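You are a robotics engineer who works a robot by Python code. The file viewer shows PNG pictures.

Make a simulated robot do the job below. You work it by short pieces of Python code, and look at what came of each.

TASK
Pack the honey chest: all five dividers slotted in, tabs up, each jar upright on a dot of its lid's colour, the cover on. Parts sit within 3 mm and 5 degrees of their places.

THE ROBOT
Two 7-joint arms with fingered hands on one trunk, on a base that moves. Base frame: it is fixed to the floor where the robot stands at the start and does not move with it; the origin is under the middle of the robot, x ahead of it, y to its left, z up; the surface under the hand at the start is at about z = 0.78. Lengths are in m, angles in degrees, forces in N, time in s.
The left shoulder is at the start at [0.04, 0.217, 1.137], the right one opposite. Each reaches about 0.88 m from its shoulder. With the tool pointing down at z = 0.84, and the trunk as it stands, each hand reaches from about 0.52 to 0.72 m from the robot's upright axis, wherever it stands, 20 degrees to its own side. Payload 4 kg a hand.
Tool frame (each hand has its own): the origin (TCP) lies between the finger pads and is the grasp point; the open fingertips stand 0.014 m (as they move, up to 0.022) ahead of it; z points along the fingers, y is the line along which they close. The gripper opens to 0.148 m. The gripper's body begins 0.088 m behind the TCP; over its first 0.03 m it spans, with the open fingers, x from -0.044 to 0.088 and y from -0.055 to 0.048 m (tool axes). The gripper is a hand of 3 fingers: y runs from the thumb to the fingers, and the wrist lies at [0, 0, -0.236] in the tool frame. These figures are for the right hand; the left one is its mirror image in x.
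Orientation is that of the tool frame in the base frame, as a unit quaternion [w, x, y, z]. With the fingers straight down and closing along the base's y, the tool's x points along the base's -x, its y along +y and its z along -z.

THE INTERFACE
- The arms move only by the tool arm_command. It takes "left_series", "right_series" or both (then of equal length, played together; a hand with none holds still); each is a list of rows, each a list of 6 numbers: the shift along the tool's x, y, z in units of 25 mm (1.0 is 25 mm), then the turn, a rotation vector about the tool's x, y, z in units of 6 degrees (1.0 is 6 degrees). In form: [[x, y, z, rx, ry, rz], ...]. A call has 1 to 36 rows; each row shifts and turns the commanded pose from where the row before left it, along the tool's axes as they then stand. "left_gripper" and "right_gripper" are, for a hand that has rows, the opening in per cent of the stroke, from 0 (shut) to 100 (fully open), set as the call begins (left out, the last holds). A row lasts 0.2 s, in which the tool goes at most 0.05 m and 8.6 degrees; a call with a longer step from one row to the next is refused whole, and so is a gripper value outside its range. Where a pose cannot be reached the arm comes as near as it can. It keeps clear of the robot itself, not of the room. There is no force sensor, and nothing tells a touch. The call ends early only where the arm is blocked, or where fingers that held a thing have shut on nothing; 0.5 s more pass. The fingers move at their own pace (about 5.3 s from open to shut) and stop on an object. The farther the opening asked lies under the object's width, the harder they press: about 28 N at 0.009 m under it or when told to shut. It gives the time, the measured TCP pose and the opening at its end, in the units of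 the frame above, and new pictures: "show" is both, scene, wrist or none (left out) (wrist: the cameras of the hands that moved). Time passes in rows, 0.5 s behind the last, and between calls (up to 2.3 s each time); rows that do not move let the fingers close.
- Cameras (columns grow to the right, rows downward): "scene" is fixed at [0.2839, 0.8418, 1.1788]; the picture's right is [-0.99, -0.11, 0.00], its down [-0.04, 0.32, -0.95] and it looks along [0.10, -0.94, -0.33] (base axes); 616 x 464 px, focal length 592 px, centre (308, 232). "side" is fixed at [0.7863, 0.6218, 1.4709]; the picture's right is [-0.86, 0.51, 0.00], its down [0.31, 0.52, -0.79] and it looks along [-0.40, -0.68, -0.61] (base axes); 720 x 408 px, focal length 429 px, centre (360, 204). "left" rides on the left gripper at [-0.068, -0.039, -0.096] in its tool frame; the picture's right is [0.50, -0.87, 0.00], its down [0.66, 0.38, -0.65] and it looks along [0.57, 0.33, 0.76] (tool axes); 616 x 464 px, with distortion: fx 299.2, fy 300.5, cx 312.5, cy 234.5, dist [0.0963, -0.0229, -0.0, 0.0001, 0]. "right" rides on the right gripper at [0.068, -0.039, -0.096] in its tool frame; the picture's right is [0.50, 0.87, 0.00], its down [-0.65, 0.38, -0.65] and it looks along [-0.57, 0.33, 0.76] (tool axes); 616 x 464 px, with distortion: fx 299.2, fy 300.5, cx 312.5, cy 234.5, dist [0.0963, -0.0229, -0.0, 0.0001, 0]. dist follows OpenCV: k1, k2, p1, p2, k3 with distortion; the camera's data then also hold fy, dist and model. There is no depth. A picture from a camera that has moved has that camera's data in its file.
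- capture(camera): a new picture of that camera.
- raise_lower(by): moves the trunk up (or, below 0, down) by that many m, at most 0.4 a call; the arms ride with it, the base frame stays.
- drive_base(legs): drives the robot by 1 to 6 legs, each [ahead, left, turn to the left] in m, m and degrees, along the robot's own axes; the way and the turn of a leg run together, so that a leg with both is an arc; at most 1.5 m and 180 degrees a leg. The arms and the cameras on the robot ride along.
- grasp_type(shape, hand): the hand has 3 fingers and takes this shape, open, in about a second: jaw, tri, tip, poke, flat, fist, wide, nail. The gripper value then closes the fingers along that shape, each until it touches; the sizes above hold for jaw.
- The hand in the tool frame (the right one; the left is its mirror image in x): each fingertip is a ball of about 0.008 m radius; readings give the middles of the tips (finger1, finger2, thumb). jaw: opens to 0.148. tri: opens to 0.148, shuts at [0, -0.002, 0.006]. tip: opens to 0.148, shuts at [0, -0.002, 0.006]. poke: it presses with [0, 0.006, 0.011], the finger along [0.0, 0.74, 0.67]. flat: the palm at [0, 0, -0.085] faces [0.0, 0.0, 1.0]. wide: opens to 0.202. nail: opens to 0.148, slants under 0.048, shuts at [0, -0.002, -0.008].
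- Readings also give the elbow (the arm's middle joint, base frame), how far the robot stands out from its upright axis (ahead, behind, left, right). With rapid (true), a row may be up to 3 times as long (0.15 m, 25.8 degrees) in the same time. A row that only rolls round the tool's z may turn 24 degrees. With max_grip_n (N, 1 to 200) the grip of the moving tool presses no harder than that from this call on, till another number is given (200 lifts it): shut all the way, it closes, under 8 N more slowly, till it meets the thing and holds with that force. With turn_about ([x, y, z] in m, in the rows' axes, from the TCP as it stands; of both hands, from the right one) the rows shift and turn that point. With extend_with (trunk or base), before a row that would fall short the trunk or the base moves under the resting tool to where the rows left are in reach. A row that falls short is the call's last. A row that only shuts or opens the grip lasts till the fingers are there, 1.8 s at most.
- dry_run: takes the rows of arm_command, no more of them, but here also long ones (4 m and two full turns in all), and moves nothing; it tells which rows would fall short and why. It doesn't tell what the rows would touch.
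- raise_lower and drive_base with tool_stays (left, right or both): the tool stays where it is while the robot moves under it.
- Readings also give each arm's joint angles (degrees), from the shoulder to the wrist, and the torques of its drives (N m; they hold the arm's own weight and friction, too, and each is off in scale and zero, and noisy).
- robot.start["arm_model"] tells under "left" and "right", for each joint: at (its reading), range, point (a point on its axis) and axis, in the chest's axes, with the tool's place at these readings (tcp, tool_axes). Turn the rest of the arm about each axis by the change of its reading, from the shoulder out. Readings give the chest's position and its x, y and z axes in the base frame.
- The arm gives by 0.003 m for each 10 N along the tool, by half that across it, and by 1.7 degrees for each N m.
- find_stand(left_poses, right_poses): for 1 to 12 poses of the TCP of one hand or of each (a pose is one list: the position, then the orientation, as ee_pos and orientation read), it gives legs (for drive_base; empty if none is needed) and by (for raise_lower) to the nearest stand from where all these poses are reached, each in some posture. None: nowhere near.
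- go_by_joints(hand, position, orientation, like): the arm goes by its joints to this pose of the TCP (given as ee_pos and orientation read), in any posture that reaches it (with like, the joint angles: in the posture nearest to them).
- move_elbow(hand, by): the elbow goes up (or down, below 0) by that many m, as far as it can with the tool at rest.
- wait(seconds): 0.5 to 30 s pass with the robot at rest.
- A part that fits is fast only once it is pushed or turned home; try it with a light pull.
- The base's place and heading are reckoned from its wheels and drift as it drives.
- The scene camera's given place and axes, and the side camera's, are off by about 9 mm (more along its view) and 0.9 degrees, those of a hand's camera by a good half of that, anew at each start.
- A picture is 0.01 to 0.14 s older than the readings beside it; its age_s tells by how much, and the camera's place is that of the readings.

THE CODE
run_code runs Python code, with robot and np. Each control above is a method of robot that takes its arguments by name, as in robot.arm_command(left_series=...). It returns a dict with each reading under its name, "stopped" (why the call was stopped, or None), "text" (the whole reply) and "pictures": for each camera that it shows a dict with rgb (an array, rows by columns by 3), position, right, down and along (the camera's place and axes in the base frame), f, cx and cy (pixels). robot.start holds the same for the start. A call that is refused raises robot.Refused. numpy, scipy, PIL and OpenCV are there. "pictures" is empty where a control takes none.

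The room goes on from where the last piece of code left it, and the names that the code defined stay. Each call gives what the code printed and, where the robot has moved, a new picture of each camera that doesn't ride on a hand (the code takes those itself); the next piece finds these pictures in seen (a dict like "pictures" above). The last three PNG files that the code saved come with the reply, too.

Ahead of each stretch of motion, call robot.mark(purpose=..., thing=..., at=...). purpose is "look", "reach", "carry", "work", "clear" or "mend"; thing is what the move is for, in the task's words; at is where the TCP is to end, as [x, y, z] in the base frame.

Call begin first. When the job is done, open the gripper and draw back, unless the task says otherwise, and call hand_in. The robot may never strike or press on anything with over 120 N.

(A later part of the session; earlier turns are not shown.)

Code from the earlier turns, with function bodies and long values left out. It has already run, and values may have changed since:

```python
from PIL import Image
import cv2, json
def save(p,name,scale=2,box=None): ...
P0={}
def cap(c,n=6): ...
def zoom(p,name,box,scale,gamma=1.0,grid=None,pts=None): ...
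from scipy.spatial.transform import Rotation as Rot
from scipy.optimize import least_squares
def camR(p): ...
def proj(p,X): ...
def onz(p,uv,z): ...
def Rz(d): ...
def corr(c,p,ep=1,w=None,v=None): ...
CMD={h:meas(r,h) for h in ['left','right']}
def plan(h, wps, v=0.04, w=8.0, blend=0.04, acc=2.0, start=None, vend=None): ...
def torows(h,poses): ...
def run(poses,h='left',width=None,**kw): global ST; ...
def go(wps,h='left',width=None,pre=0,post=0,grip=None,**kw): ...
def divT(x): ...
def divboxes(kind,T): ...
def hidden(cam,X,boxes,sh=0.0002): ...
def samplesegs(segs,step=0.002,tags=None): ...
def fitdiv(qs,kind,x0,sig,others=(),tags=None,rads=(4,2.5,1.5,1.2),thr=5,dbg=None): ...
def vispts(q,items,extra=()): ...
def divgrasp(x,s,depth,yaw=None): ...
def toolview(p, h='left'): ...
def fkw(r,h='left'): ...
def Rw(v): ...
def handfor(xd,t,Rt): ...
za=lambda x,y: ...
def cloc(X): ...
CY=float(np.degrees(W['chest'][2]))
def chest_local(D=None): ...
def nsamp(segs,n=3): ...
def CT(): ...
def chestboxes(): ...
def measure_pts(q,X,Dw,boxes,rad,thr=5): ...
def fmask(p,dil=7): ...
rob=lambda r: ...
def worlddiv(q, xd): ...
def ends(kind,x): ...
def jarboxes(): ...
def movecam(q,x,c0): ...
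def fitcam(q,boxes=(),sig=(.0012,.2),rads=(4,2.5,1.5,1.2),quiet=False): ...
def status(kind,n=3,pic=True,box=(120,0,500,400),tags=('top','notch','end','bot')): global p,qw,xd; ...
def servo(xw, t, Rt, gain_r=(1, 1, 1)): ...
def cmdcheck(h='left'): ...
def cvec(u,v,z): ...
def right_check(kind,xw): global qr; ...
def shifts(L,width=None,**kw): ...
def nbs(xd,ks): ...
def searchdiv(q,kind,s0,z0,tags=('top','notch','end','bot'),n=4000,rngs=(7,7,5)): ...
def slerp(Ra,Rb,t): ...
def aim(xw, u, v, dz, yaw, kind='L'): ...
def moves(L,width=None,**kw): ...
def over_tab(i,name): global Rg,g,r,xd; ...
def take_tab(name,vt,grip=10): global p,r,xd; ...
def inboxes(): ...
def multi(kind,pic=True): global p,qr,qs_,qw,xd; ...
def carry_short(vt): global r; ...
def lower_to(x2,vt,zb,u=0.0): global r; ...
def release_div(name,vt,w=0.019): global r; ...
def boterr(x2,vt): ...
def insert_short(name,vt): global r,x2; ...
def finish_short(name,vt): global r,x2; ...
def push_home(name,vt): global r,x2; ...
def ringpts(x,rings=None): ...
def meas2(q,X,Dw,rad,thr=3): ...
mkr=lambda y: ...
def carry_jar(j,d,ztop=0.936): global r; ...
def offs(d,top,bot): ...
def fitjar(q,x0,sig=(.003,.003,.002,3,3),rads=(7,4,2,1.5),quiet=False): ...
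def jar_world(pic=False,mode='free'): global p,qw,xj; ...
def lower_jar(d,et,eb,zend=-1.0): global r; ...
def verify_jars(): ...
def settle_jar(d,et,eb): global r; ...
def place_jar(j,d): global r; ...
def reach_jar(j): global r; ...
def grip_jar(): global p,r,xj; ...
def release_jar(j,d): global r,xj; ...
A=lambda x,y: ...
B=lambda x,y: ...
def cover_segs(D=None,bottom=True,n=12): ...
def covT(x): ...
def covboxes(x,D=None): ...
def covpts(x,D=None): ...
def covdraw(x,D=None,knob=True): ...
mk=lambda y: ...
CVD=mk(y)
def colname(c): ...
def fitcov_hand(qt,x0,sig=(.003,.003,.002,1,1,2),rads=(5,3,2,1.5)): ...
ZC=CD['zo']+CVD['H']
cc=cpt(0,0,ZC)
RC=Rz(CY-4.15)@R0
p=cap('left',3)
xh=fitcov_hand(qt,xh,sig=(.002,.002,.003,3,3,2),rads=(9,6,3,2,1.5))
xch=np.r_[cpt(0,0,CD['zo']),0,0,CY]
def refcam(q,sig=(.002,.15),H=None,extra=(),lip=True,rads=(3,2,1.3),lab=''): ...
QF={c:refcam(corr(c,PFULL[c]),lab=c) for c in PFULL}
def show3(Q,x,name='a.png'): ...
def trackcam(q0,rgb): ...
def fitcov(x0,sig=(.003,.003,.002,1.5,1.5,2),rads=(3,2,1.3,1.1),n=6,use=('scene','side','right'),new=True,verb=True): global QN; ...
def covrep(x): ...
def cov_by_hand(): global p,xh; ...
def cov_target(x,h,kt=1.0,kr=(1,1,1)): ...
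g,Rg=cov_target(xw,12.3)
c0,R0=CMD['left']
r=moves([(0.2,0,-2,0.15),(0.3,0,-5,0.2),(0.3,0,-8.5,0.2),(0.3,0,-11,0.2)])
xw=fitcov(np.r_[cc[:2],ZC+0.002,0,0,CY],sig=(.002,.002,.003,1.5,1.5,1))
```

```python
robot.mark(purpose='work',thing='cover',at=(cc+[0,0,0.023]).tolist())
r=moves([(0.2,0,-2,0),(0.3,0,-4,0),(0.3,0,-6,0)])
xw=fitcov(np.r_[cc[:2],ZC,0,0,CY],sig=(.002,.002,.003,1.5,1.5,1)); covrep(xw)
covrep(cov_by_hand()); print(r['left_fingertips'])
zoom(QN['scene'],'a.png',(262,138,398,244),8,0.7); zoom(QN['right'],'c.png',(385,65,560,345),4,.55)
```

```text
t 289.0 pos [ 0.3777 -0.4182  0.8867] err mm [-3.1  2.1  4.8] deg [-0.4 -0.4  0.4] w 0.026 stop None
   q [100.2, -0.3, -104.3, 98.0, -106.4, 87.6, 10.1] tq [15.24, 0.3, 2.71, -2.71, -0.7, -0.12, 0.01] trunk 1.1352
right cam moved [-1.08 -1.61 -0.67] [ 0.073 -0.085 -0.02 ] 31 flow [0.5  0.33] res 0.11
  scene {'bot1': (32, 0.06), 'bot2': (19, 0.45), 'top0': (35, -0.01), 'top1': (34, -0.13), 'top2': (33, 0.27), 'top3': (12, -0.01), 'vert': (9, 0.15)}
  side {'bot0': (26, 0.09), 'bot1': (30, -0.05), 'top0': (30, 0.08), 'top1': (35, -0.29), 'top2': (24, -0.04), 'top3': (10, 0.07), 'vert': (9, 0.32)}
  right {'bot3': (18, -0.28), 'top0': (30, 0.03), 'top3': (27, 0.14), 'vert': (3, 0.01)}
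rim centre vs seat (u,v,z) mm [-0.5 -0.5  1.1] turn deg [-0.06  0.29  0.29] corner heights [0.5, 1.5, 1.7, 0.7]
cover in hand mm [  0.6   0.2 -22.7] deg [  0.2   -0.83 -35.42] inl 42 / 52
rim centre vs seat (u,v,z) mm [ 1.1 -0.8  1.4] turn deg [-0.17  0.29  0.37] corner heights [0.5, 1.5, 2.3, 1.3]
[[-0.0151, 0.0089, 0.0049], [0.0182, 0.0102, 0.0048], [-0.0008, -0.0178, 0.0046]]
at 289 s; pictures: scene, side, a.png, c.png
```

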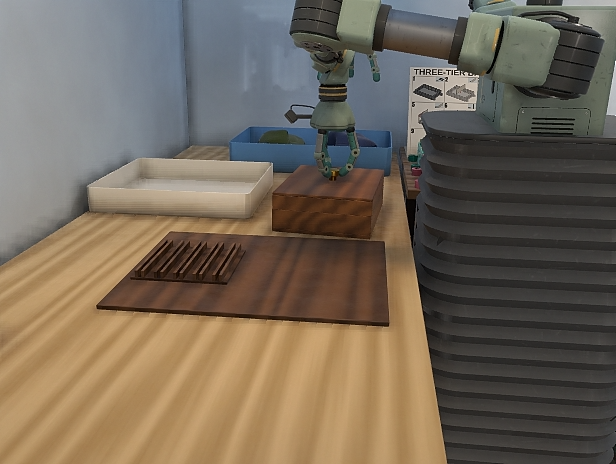

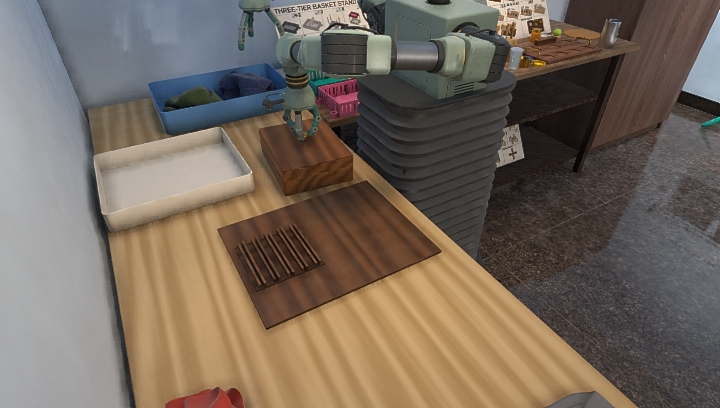

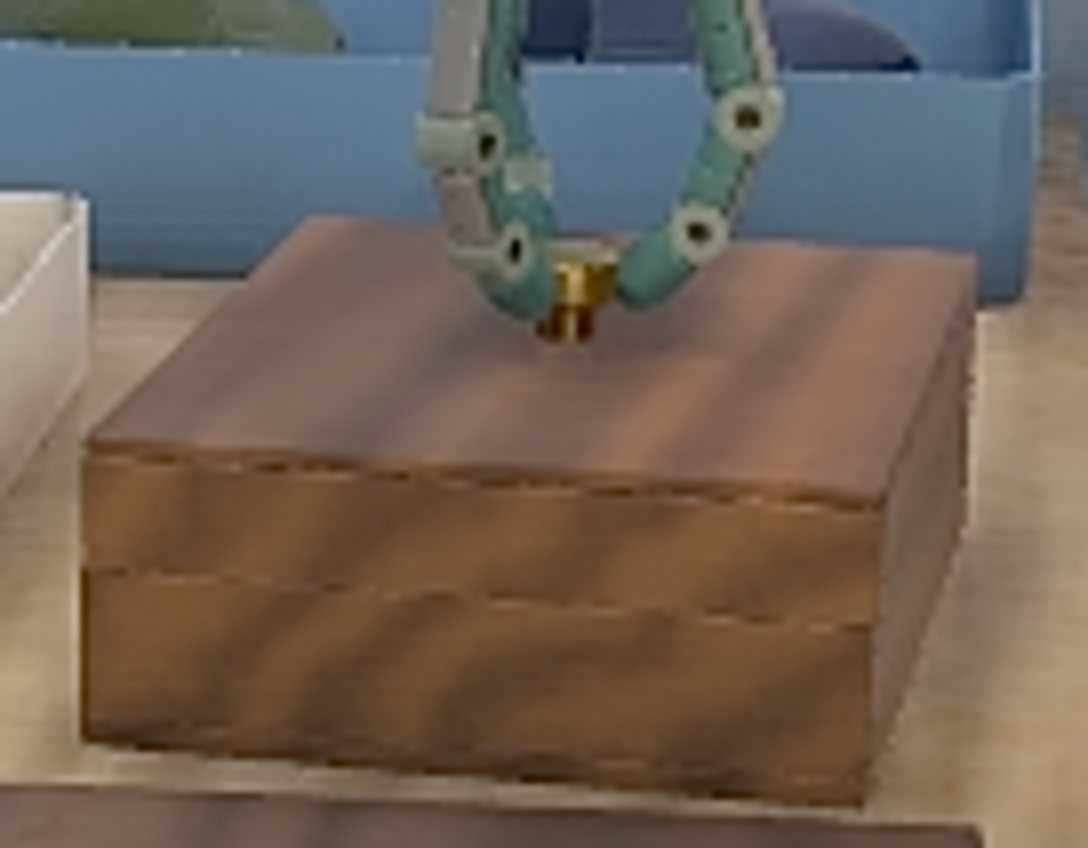

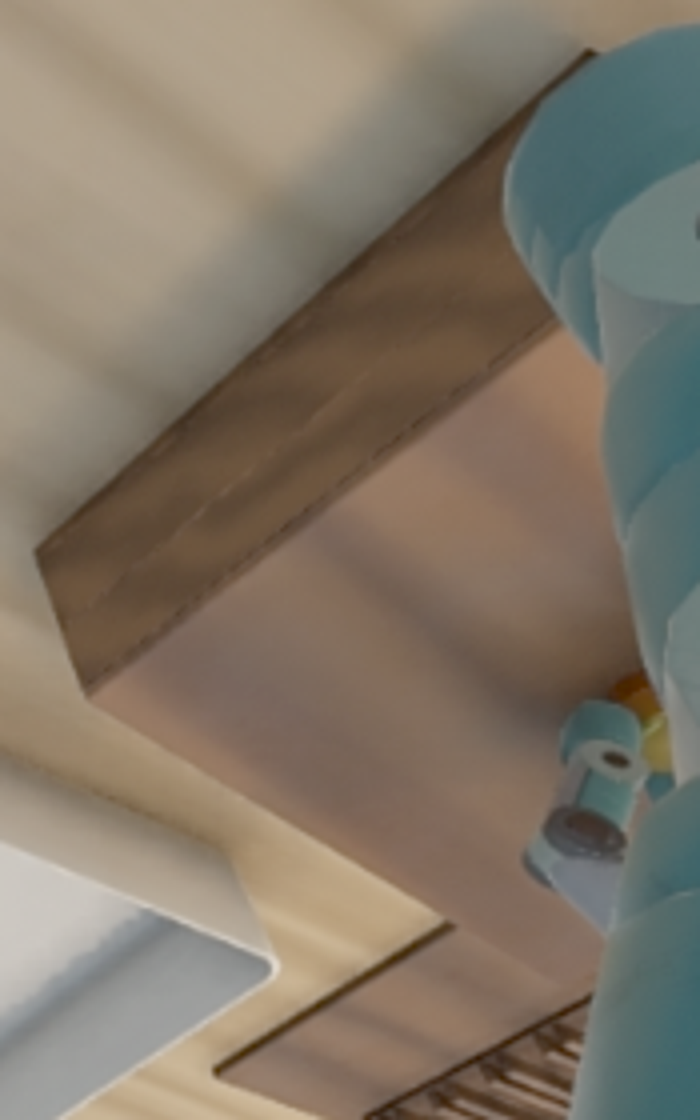

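```python
c0,R0=CMD['left']; end=np.array([0.39,-0.33,1.03])
robot.mark(purpose='clear',thing='cover',at=end.tolist())
r=run([(c0+[0,0,0.0022],R0),(c0+[0,0,0.0044],R0)],width=0.06)
assert r['left_width']>0.04
c1=CMD['left'][0]
wps=[(c1+[0,0,0.07],R0,0.02),(end,RC,0.032)]
t_=robot.dry_run(left_series=torows('left',plan('left',wps,blend=0.035)))['text']; assert t_.startswith('every'),t_
r=go(wps,blend=0.035)
xw=fitcov(np.r_[cc[:2],ZC,0,0,CY],sig=(.002,.002,.003,1.5,1.5,1)); covrep(xw)
zoom(QN['scene'],'a.png',(262,138,398,244),8,0.7); save(cap('left',3),'b.png',1.5)
im=Image.new('RGB',(1336,928))
for k,(S_) in enumerate([robot.start['pictures'] if 'scene' in robot.start.get('pictures',{}) and 'side' in robot.start['pictures'] else P0,QN]):
    im.paste(Image.fromarray(S_['scene']['rgb']),(0,464*k)); im.paste(Image.fromarray(S_['side']['rgb']),(616,464*k))
im.save('c.png')
```

```text
t 289.9 pos [ 0.3793 -0.4177  0.8851] err mm [-1.5  2.6 -1.2] deg [-0.32 -0.26  0.4 ] w 0.0472 stop None
   q [100.2, -0.5, -104.4, 97.8, -106.4, 87.6, 10.0] tq [18.04, 0.68, 5.59, -1.98, -0.36, -0.07, 0.1] trunk 1.1363
t 292.3 pos [ 0.3882 -0.3299  1.0293] err mm [-1.8  0.1 -0.7] deg [-0.28 -0.31  0.17] w 0.0596 stop None
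   q [116.2, 14.3, -98.2, 105.6, -96.3, 98.3, -3.1] tq [17.5, 0.28, 5.22, -3.62, -0.22, 0.05, -0.01] trunk 1.1363
right cam moved [-0.5  -1.45 -0.88] [ 0.058 -0.09   0.009] 31 flow [0.54 0.23] res 0.07
  scene {'bot1': (30, 0.08), 'bot2': (13, 0.58), 'top0': (34, -0.04), 'top1': (34, -0.21), 'top2': (35, 0.34), 'top3': (12, -0.07), 'vert': (9, 0.26)}
  side {'bot0': (27, 0.05), 'bot1': (28, -0.02), 'top0': (35, 0.17), 'top1': (36, -0.32), 'top2': (24, 0.03), 'top3': (10, 0.04), 'vert': (9, 0.26)}
  right {'bot3': (15, -0.36), 'top0': (29, 0.06), 'top3': (27, 0.24), 'vert': (3, 0.05)}
rim centre vs seat (u,v,z) mm [-0.6 -0.7  1.1] turn deg [-0.02  0.3   0.33] corner heights [0.6, 1.6, 1.7, 0.6]
at 292 s; pictures: scene, side, a.png, b.png, c.png
```

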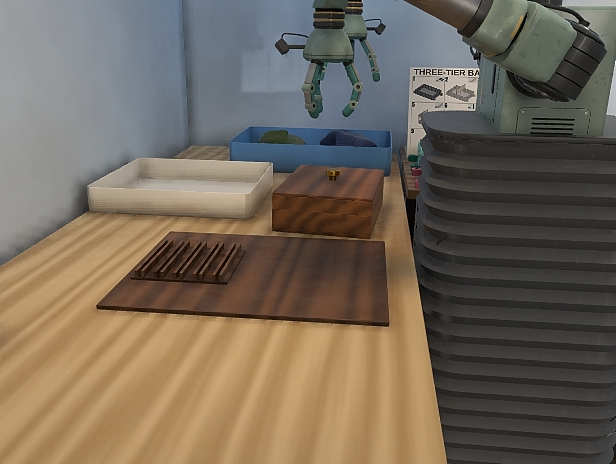

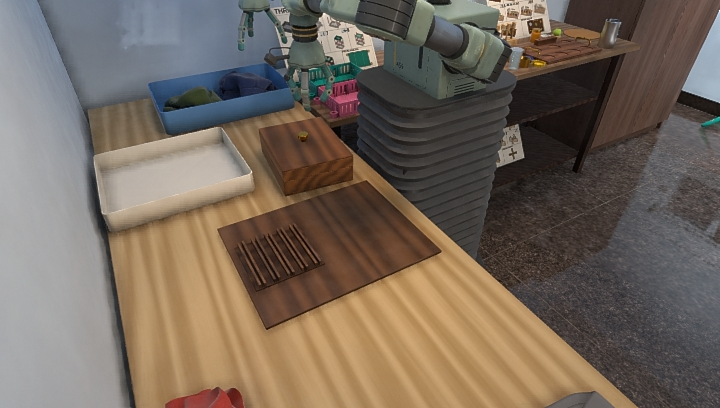

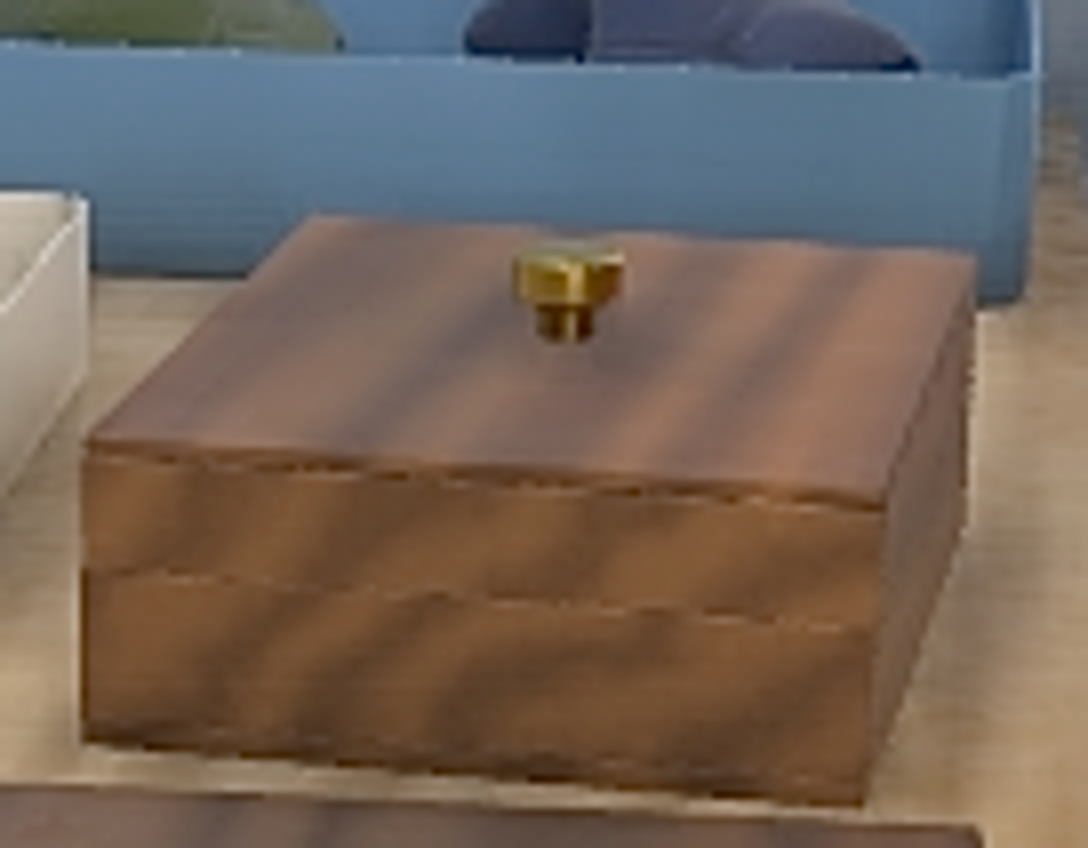

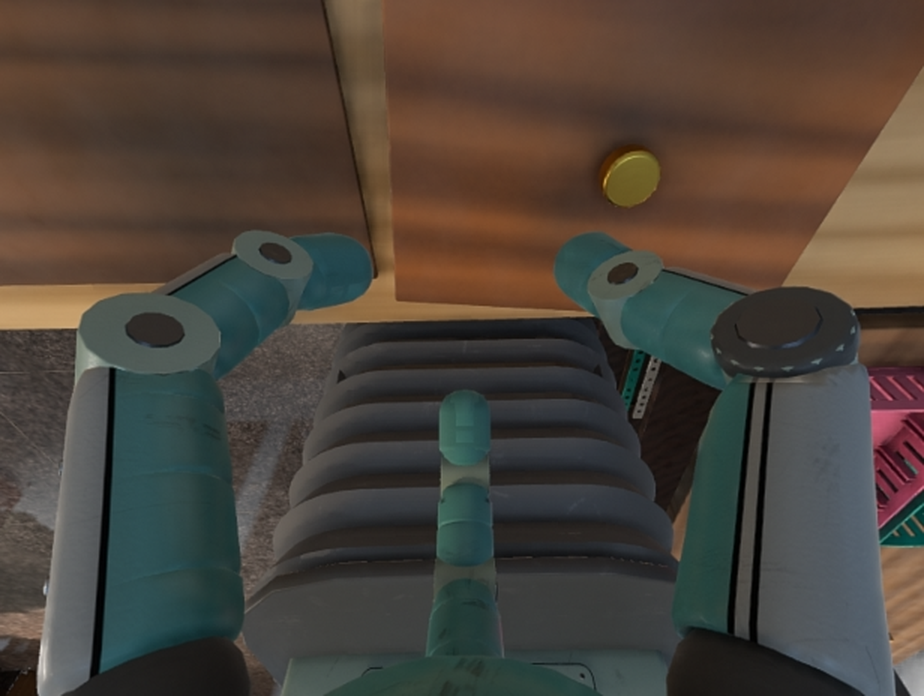

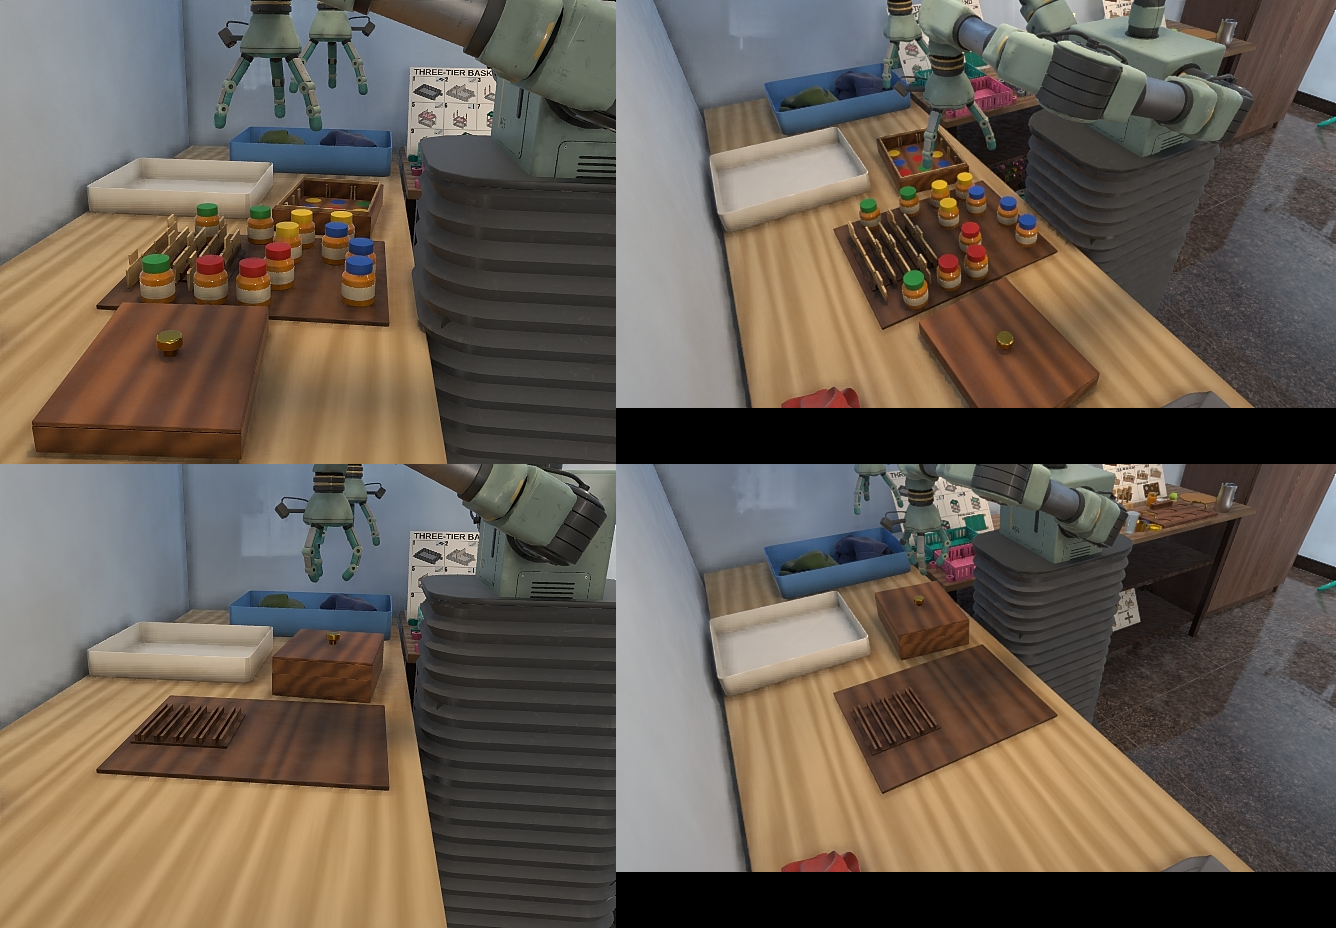

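Request:
hand_in()

```text
Handed in.
```

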